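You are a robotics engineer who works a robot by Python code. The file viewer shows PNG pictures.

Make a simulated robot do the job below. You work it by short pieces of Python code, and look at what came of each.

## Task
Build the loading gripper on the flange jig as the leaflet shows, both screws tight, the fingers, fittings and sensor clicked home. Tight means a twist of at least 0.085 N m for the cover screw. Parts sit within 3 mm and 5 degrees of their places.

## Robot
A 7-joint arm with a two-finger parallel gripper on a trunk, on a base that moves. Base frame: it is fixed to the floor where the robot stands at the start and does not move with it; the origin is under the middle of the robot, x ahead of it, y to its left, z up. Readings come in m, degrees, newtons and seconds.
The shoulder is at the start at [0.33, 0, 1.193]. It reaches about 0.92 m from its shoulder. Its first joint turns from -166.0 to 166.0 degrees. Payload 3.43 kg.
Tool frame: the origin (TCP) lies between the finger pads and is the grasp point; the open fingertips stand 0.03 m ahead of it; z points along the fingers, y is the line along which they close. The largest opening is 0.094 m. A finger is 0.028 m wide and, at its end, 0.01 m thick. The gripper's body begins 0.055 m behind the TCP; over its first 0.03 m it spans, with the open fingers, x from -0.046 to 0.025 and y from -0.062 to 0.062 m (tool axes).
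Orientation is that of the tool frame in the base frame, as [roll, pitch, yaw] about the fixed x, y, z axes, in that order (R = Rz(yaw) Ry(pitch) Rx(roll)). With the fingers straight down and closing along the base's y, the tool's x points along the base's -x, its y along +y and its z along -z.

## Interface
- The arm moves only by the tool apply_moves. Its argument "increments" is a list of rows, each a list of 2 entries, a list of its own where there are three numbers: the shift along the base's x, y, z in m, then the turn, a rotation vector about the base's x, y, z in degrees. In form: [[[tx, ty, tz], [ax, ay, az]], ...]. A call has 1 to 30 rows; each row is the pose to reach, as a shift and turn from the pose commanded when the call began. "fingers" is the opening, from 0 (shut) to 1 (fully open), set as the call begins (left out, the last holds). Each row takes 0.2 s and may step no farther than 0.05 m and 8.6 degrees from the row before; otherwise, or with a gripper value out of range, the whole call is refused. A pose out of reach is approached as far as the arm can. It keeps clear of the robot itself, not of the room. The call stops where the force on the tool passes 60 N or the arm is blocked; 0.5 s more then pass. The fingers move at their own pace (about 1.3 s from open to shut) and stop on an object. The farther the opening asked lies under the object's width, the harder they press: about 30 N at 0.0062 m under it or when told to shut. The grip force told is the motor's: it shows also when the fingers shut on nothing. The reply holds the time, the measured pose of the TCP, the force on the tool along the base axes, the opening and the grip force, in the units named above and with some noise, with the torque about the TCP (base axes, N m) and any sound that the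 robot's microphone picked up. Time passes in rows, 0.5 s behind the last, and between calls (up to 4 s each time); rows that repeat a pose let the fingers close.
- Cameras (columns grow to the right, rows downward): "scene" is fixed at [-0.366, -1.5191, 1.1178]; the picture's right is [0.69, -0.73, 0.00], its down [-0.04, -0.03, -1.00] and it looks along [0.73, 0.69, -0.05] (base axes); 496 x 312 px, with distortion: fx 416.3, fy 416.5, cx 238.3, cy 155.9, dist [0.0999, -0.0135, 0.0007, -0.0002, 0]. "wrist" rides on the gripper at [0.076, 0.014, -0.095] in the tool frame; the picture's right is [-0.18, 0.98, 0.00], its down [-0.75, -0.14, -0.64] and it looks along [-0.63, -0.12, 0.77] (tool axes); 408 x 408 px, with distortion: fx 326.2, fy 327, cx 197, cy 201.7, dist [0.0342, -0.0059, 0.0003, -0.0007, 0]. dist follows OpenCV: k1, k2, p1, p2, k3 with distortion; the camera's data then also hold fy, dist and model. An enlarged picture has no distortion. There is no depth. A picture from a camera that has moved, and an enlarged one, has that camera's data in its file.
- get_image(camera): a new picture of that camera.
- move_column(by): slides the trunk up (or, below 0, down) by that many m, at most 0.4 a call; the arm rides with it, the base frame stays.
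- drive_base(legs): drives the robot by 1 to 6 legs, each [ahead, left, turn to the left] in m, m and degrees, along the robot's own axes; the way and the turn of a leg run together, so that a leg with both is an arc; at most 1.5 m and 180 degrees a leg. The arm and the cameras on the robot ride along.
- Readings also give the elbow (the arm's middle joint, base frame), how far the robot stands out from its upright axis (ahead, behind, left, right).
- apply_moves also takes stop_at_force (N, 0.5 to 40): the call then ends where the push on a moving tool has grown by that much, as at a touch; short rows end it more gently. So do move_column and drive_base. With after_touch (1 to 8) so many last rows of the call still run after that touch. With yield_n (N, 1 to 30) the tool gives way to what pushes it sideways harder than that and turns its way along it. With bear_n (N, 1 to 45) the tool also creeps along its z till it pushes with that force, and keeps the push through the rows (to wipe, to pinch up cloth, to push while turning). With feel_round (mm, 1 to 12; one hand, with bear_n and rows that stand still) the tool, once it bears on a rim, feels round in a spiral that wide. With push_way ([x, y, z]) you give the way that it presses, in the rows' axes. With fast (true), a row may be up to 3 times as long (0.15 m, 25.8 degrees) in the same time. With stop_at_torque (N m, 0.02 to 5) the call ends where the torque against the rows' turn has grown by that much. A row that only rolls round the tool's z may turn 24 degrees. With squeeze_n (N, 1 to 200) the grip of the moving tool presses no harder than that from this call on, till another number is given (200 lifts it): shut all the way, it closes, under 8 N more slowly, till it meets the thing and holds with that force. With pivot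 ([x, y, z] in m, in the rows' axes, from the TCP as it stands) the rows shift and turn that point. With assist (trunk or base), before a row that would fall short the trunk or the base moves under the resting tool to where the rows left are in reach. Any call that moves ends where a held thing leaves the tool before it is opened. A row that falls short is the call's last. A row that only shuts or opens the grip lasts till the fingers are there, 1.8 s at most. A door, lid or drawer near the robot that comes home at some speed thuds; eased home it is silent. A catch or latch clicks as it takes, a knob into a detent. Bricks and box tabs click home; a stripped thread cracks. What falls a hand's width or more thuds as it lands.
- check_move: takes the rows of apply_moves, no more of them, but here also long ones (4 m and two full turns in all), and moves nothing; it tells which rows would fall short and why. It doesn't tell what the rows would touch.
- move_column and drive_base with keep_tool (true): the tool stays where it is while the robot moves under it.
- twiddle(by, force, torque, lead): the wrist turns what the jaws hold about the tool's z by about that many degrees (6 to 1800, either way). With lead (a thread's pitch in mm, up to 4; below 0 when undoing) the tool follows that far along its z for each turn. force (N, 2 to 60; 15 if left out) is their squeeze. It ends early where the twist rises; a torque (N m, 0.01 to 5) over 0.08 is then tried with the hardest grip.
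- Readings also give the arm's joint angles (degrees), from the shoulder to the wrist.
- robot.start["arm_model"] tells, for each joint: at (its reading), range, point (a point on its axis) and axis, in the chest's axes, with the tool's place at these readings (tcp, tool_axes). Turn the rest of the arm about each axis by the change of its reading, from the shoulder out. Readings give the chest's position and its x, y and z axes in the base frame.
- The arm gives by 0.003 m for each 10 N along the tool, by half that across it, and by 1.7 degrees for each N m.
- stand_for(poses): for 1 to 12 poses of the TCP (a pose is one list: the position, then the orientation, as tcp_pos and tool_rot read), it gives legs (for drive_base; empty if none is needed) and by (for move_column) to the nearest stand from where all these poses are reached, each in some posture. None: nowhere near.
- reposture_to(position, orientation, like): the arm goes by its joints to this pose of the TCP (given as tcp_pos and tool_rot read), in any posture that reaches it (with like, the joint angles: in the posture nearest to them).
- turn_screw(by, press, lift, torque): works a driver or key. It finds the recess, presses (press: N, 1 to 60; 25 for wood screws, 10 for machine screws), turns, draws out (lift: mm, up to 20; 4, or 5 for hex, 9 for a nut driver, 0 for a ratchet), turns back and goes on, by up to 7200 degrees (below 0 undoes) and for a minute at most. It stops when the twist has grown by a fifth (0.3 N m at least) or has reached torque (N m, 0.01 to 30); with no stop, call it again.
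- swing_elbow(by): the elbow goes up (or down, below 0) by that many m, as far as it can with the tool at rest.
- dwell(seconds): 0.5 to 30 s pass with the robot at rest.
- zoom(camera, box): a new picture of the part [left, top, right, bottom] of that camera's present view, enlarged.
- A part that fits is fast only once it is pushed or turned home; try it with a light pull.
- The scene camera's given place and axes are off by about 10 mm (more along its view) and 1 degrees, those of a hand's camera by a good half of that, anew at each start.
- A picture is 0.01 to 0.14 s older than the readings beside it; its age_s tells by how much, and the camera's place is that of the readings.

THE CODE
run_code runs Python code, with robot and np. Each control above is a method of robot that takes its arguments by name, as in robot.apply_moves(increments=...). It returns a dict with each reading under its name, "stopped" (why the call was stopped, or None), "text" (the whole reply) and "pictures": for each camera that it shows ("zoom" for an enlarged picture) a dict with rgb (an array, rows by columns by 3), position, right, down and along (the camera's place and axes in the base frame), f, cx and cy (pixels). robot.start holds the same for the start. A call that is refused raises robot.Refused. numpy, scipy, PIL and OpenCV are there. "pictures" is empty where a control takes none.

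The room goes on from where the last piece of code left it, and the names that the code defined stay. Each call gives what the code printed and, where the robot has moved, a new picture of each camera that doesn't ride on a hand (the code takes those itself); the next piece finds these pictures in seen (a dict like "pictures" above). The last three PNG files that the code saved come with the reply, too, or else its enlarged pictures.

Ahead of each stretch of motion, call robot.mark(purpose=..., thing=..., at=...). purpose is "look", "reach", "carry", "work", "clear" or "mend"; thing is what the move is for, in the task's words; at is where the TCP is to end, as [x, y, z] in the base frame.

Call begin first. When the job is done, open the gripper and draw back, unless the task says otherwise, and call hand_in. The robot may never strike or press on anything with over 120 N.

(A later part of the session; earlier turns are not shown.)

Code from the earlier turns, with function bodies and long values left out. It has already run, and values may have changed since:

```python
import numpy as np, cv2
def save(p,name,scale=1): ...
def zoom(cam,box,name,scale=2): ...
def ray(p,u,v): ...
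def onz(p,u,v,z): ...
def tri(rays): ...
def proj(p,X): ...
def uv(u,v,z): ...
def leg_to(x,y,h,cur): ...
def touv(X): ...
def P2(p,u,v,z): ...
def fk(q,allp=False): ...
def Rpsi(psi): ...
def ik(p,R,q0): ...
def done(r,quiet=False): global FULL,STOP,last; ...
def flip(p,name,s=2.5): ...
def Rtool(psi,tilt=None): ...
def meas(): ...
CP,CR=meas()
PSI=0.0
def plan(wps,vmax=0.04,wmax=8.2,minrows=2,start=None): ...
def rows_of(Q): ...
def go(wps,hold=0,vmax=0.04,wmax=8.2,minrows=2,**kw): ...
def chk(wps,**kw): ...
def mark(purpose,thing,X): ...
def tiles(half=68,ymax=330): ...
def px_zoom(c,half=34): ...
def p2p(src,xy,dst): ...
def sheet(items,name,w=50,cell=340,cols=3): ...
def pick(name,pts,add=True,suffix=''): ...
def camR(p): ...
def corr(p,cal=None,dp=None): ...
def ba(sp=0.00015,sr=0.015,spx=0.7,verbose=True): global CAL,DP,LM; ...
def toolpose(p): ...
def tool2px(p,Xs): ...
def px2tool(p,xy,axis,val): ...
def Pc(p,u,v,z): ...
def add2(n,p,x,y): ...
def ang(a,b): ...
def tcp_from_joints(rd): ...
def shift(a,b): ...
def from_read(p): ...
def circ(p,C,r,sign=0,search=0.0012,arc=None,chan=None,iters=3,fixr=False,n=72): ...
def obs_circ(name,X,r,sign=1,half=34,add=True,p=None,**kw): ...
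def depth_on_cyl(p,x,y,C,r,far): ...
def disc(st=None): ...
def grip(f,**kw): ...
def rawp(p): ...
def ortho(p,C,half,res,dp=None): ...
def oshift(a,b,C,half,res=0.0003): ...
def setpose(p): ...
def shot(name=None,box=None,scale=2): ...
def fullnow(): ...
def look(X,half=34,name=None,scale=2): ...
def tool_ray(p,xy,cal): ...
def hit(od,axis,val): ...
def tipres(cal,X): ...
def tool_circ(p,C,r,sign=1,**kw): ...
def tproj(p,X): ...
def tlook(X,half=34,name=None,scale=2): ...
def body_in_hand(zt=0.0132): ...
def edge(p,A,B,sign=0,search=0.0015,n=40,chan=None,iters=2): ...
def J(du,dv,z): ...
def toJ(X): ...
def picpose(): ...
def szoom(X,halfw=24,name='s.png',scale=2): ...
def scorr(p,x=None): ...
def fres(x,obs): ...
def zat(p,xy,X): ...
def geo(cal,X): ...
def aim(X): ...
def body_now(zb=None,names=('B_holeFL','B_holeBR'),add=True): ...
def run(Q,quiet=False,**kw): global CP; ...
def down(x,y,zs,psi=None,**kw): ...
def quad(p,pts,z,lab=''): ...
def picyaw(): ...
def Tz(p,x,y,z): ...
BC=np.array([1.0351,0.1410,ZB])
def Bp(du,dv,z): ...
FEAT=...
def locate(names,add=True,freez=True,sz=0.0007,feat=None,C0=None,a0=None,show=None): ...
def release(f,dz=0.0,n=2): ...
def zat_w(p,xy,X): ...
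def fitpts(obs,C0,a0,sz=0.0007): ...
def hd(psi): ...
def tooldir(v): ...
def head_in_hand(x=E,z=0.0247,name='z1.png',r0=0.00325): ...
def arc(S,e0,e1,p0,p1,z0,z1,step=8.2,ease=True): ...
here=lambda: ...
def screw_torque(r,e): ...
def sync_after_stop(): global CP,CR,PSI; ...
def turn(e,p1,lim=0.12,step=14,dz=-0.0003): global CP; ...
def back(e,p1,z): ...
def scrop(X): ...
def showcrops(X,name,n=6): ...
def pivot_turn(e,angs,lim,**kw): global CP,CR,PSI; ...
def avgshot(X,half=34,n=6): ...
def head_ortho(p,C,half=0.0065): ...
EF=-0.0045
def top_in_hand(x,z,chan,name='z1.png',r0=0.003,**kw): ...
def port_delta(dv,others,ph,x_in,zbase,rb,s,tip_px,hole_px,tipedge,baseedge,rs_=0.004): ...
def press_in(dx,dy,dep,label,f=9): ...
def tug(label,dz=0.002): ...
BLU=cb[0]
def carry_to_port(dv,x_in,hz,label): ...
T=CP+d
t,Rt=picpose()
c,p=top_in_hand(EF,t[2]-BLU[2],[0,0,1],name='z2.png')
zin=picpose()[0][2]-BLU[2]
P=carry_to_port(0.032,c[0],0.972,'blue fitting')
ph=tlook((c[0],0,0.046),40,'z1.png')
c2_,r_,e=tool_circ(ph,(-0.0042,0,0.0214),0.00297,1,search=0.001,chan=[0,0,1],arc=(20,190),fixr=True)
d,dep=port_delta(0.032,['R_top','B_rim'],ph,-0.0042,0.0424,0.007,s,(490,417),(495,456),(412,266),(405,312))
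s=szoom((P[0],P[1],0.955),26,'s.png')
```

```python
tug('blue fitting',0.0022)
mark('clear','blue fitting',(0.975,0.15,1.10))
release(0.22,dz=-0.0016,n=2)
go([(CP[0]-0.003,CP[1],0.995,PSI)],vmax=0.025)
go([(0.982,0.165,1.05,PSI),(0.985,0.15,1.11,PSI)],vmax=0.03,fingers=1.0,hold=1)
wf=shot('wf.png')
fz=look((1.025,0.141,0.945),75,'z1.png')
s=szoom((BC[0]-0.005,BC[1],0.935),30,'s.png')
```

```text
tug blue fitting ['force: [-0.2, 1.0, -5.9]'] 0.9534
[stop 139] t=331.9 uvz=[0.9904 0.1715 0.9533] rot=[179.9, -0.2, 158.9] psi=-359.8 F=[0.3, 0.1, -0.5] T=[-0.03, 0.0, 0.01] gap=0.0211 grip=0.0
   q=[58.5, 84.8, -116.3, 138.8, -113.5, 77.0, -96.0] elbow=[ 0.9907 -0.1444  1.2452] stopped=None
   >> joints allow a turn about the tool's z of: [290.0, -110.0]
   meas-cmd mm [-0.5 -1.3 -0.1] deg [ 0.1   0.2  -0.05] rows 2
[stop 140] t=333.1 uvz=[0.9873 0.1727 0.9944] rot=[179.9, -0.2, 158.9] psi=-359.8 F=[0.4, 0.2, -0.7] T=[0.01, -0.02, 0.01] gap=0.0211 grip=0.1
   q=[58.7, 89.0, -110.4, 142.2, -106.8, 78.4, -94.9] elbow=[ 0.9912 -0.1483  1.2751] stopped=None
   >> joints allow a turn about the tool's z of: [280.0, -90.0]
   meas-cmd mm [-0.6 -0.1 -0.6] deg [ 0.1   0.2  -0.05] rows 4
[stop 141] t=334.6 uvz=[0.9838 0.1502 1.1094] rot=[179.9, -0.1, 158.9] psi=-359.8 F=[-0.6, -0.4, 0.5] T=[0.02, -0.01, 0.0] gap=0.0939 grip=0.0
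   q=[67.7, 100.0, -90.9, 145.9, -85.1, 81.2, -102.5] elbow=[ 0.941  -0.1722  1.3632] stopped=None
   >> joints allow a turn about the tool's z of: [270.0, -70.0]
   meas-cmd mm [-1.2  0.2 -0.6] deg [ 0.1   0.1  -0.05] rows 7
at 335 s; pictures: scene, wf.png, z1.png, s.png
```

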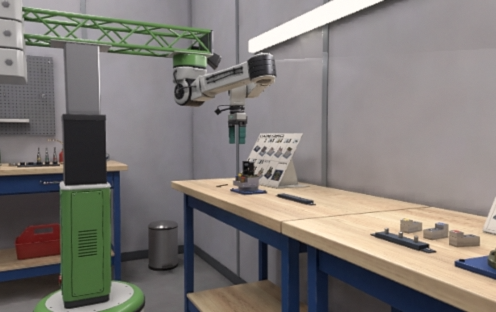

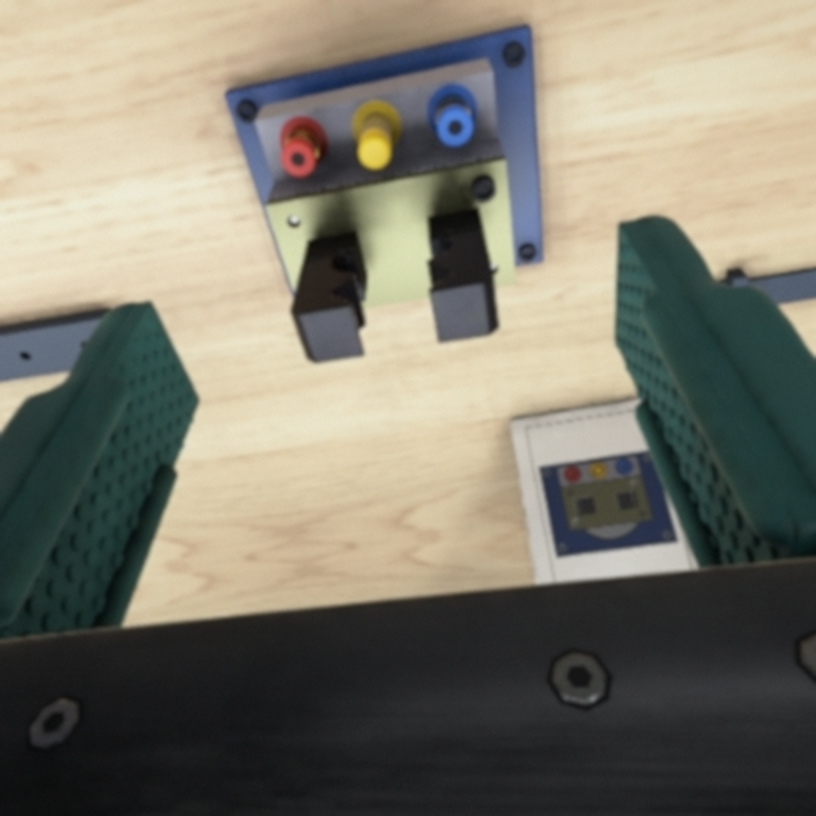

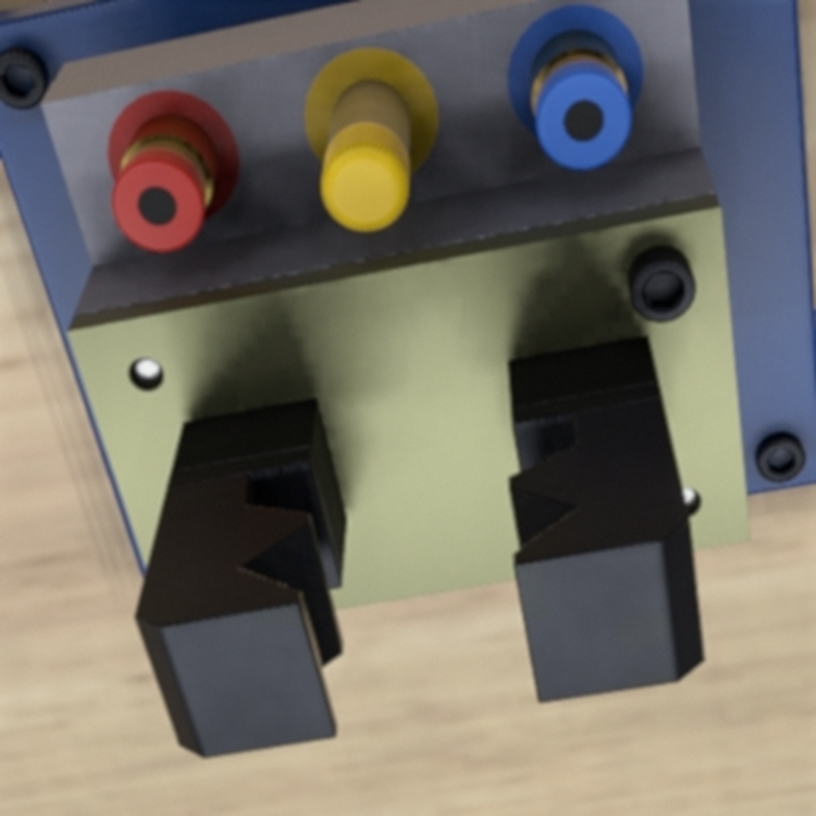

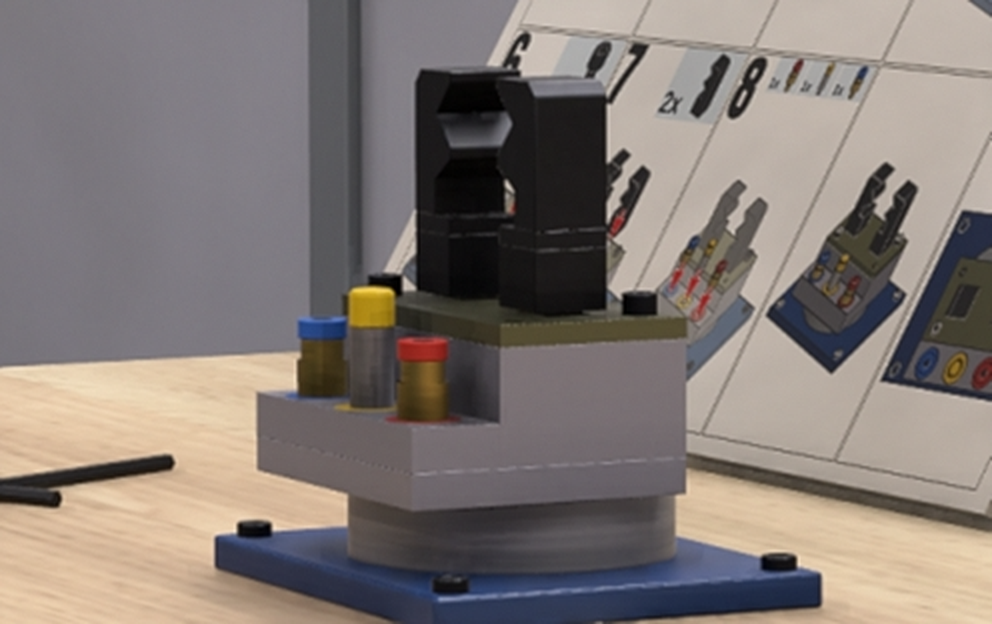

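```python
from PIL import Image
r = robot.get_image(camera="wrist")
im = r["pictures"]["wrist"]["rgb"]
Image.fromarray(np.asarray(im).astype(np.uint8)).resize((1020,1020), Image.LANCZOS).save("final_wrist.png")
print(r["text"])
r2 = robot.get_image(camera="scene")
im2 = r2["pictures"]["scene"]["rgb"]
Image.fromarray(np.asarray(im2).astype(np.uint8)).resize((1240,780), Image.LANCZOS).save("final_scene.png")
```

```text
taken
at 335 s; pictures: final_wrist.png, final_scene.png
```

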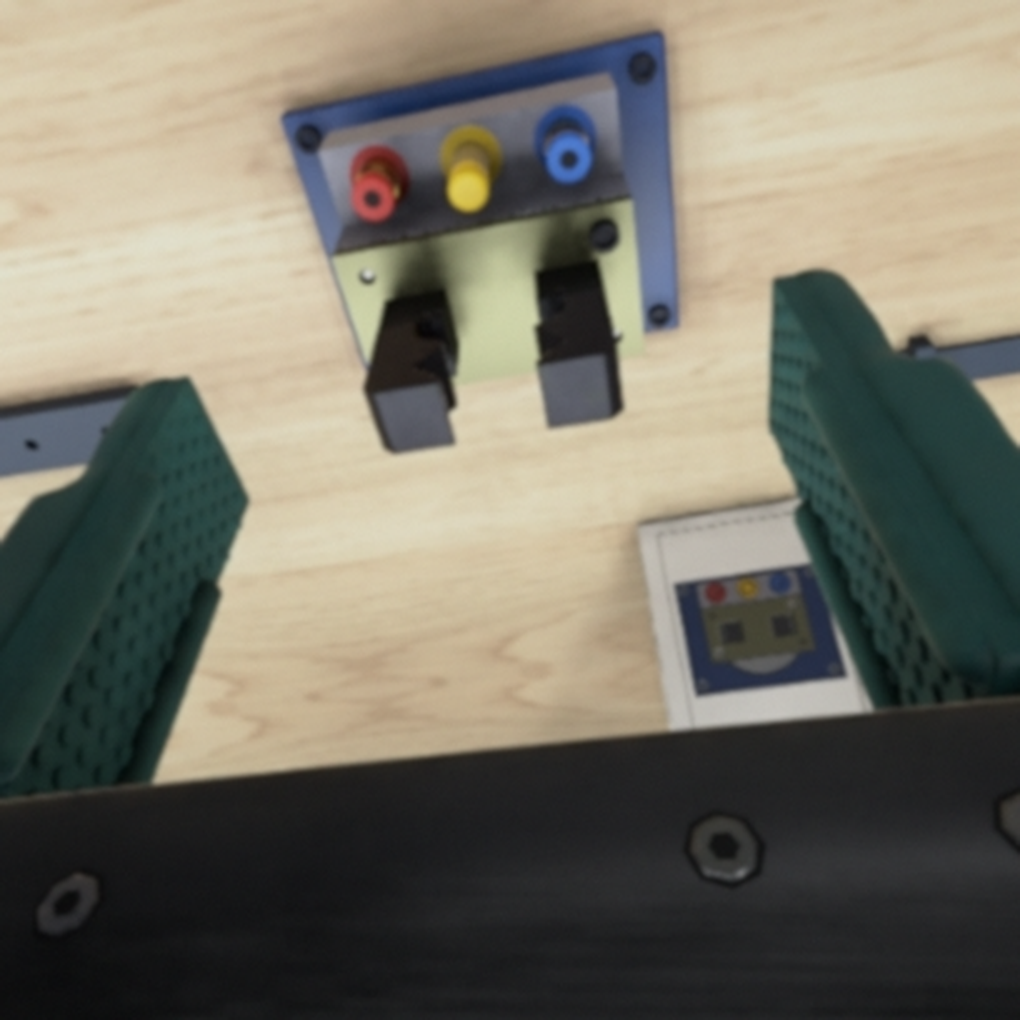

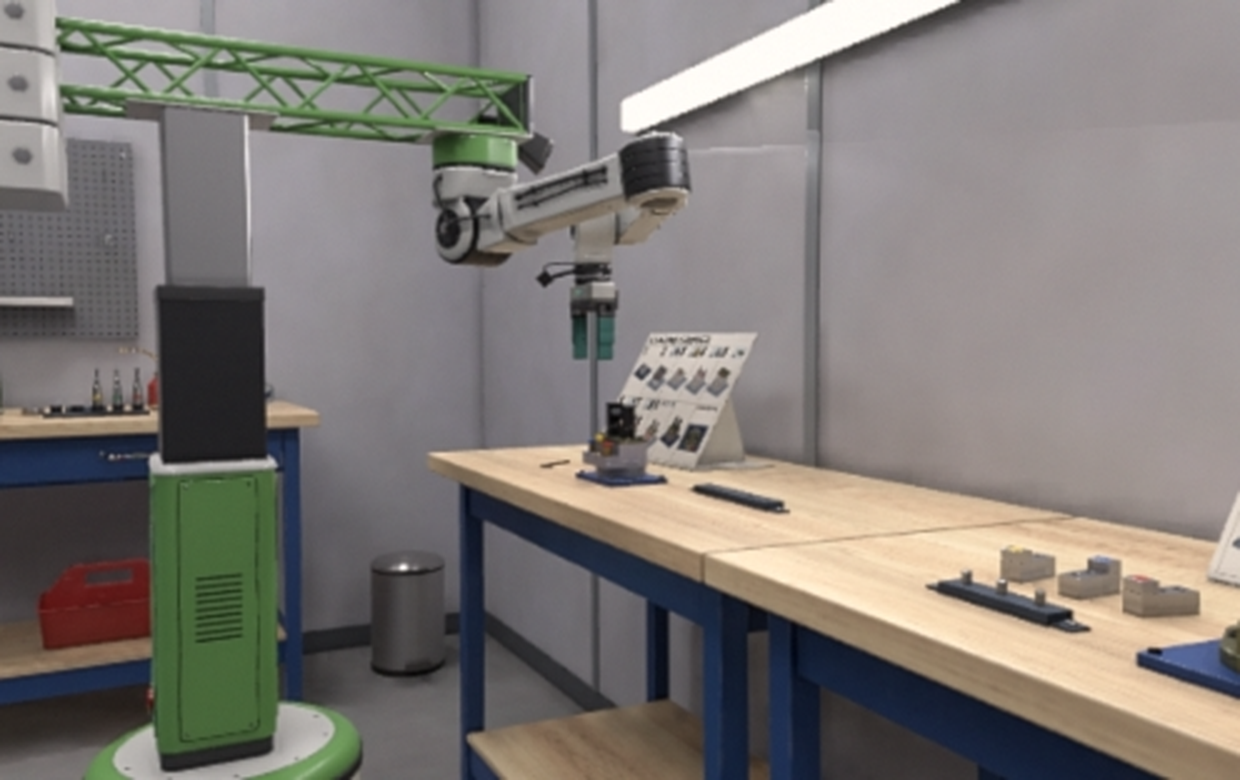

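Request:
hand_in()

```text
Handed in.
```

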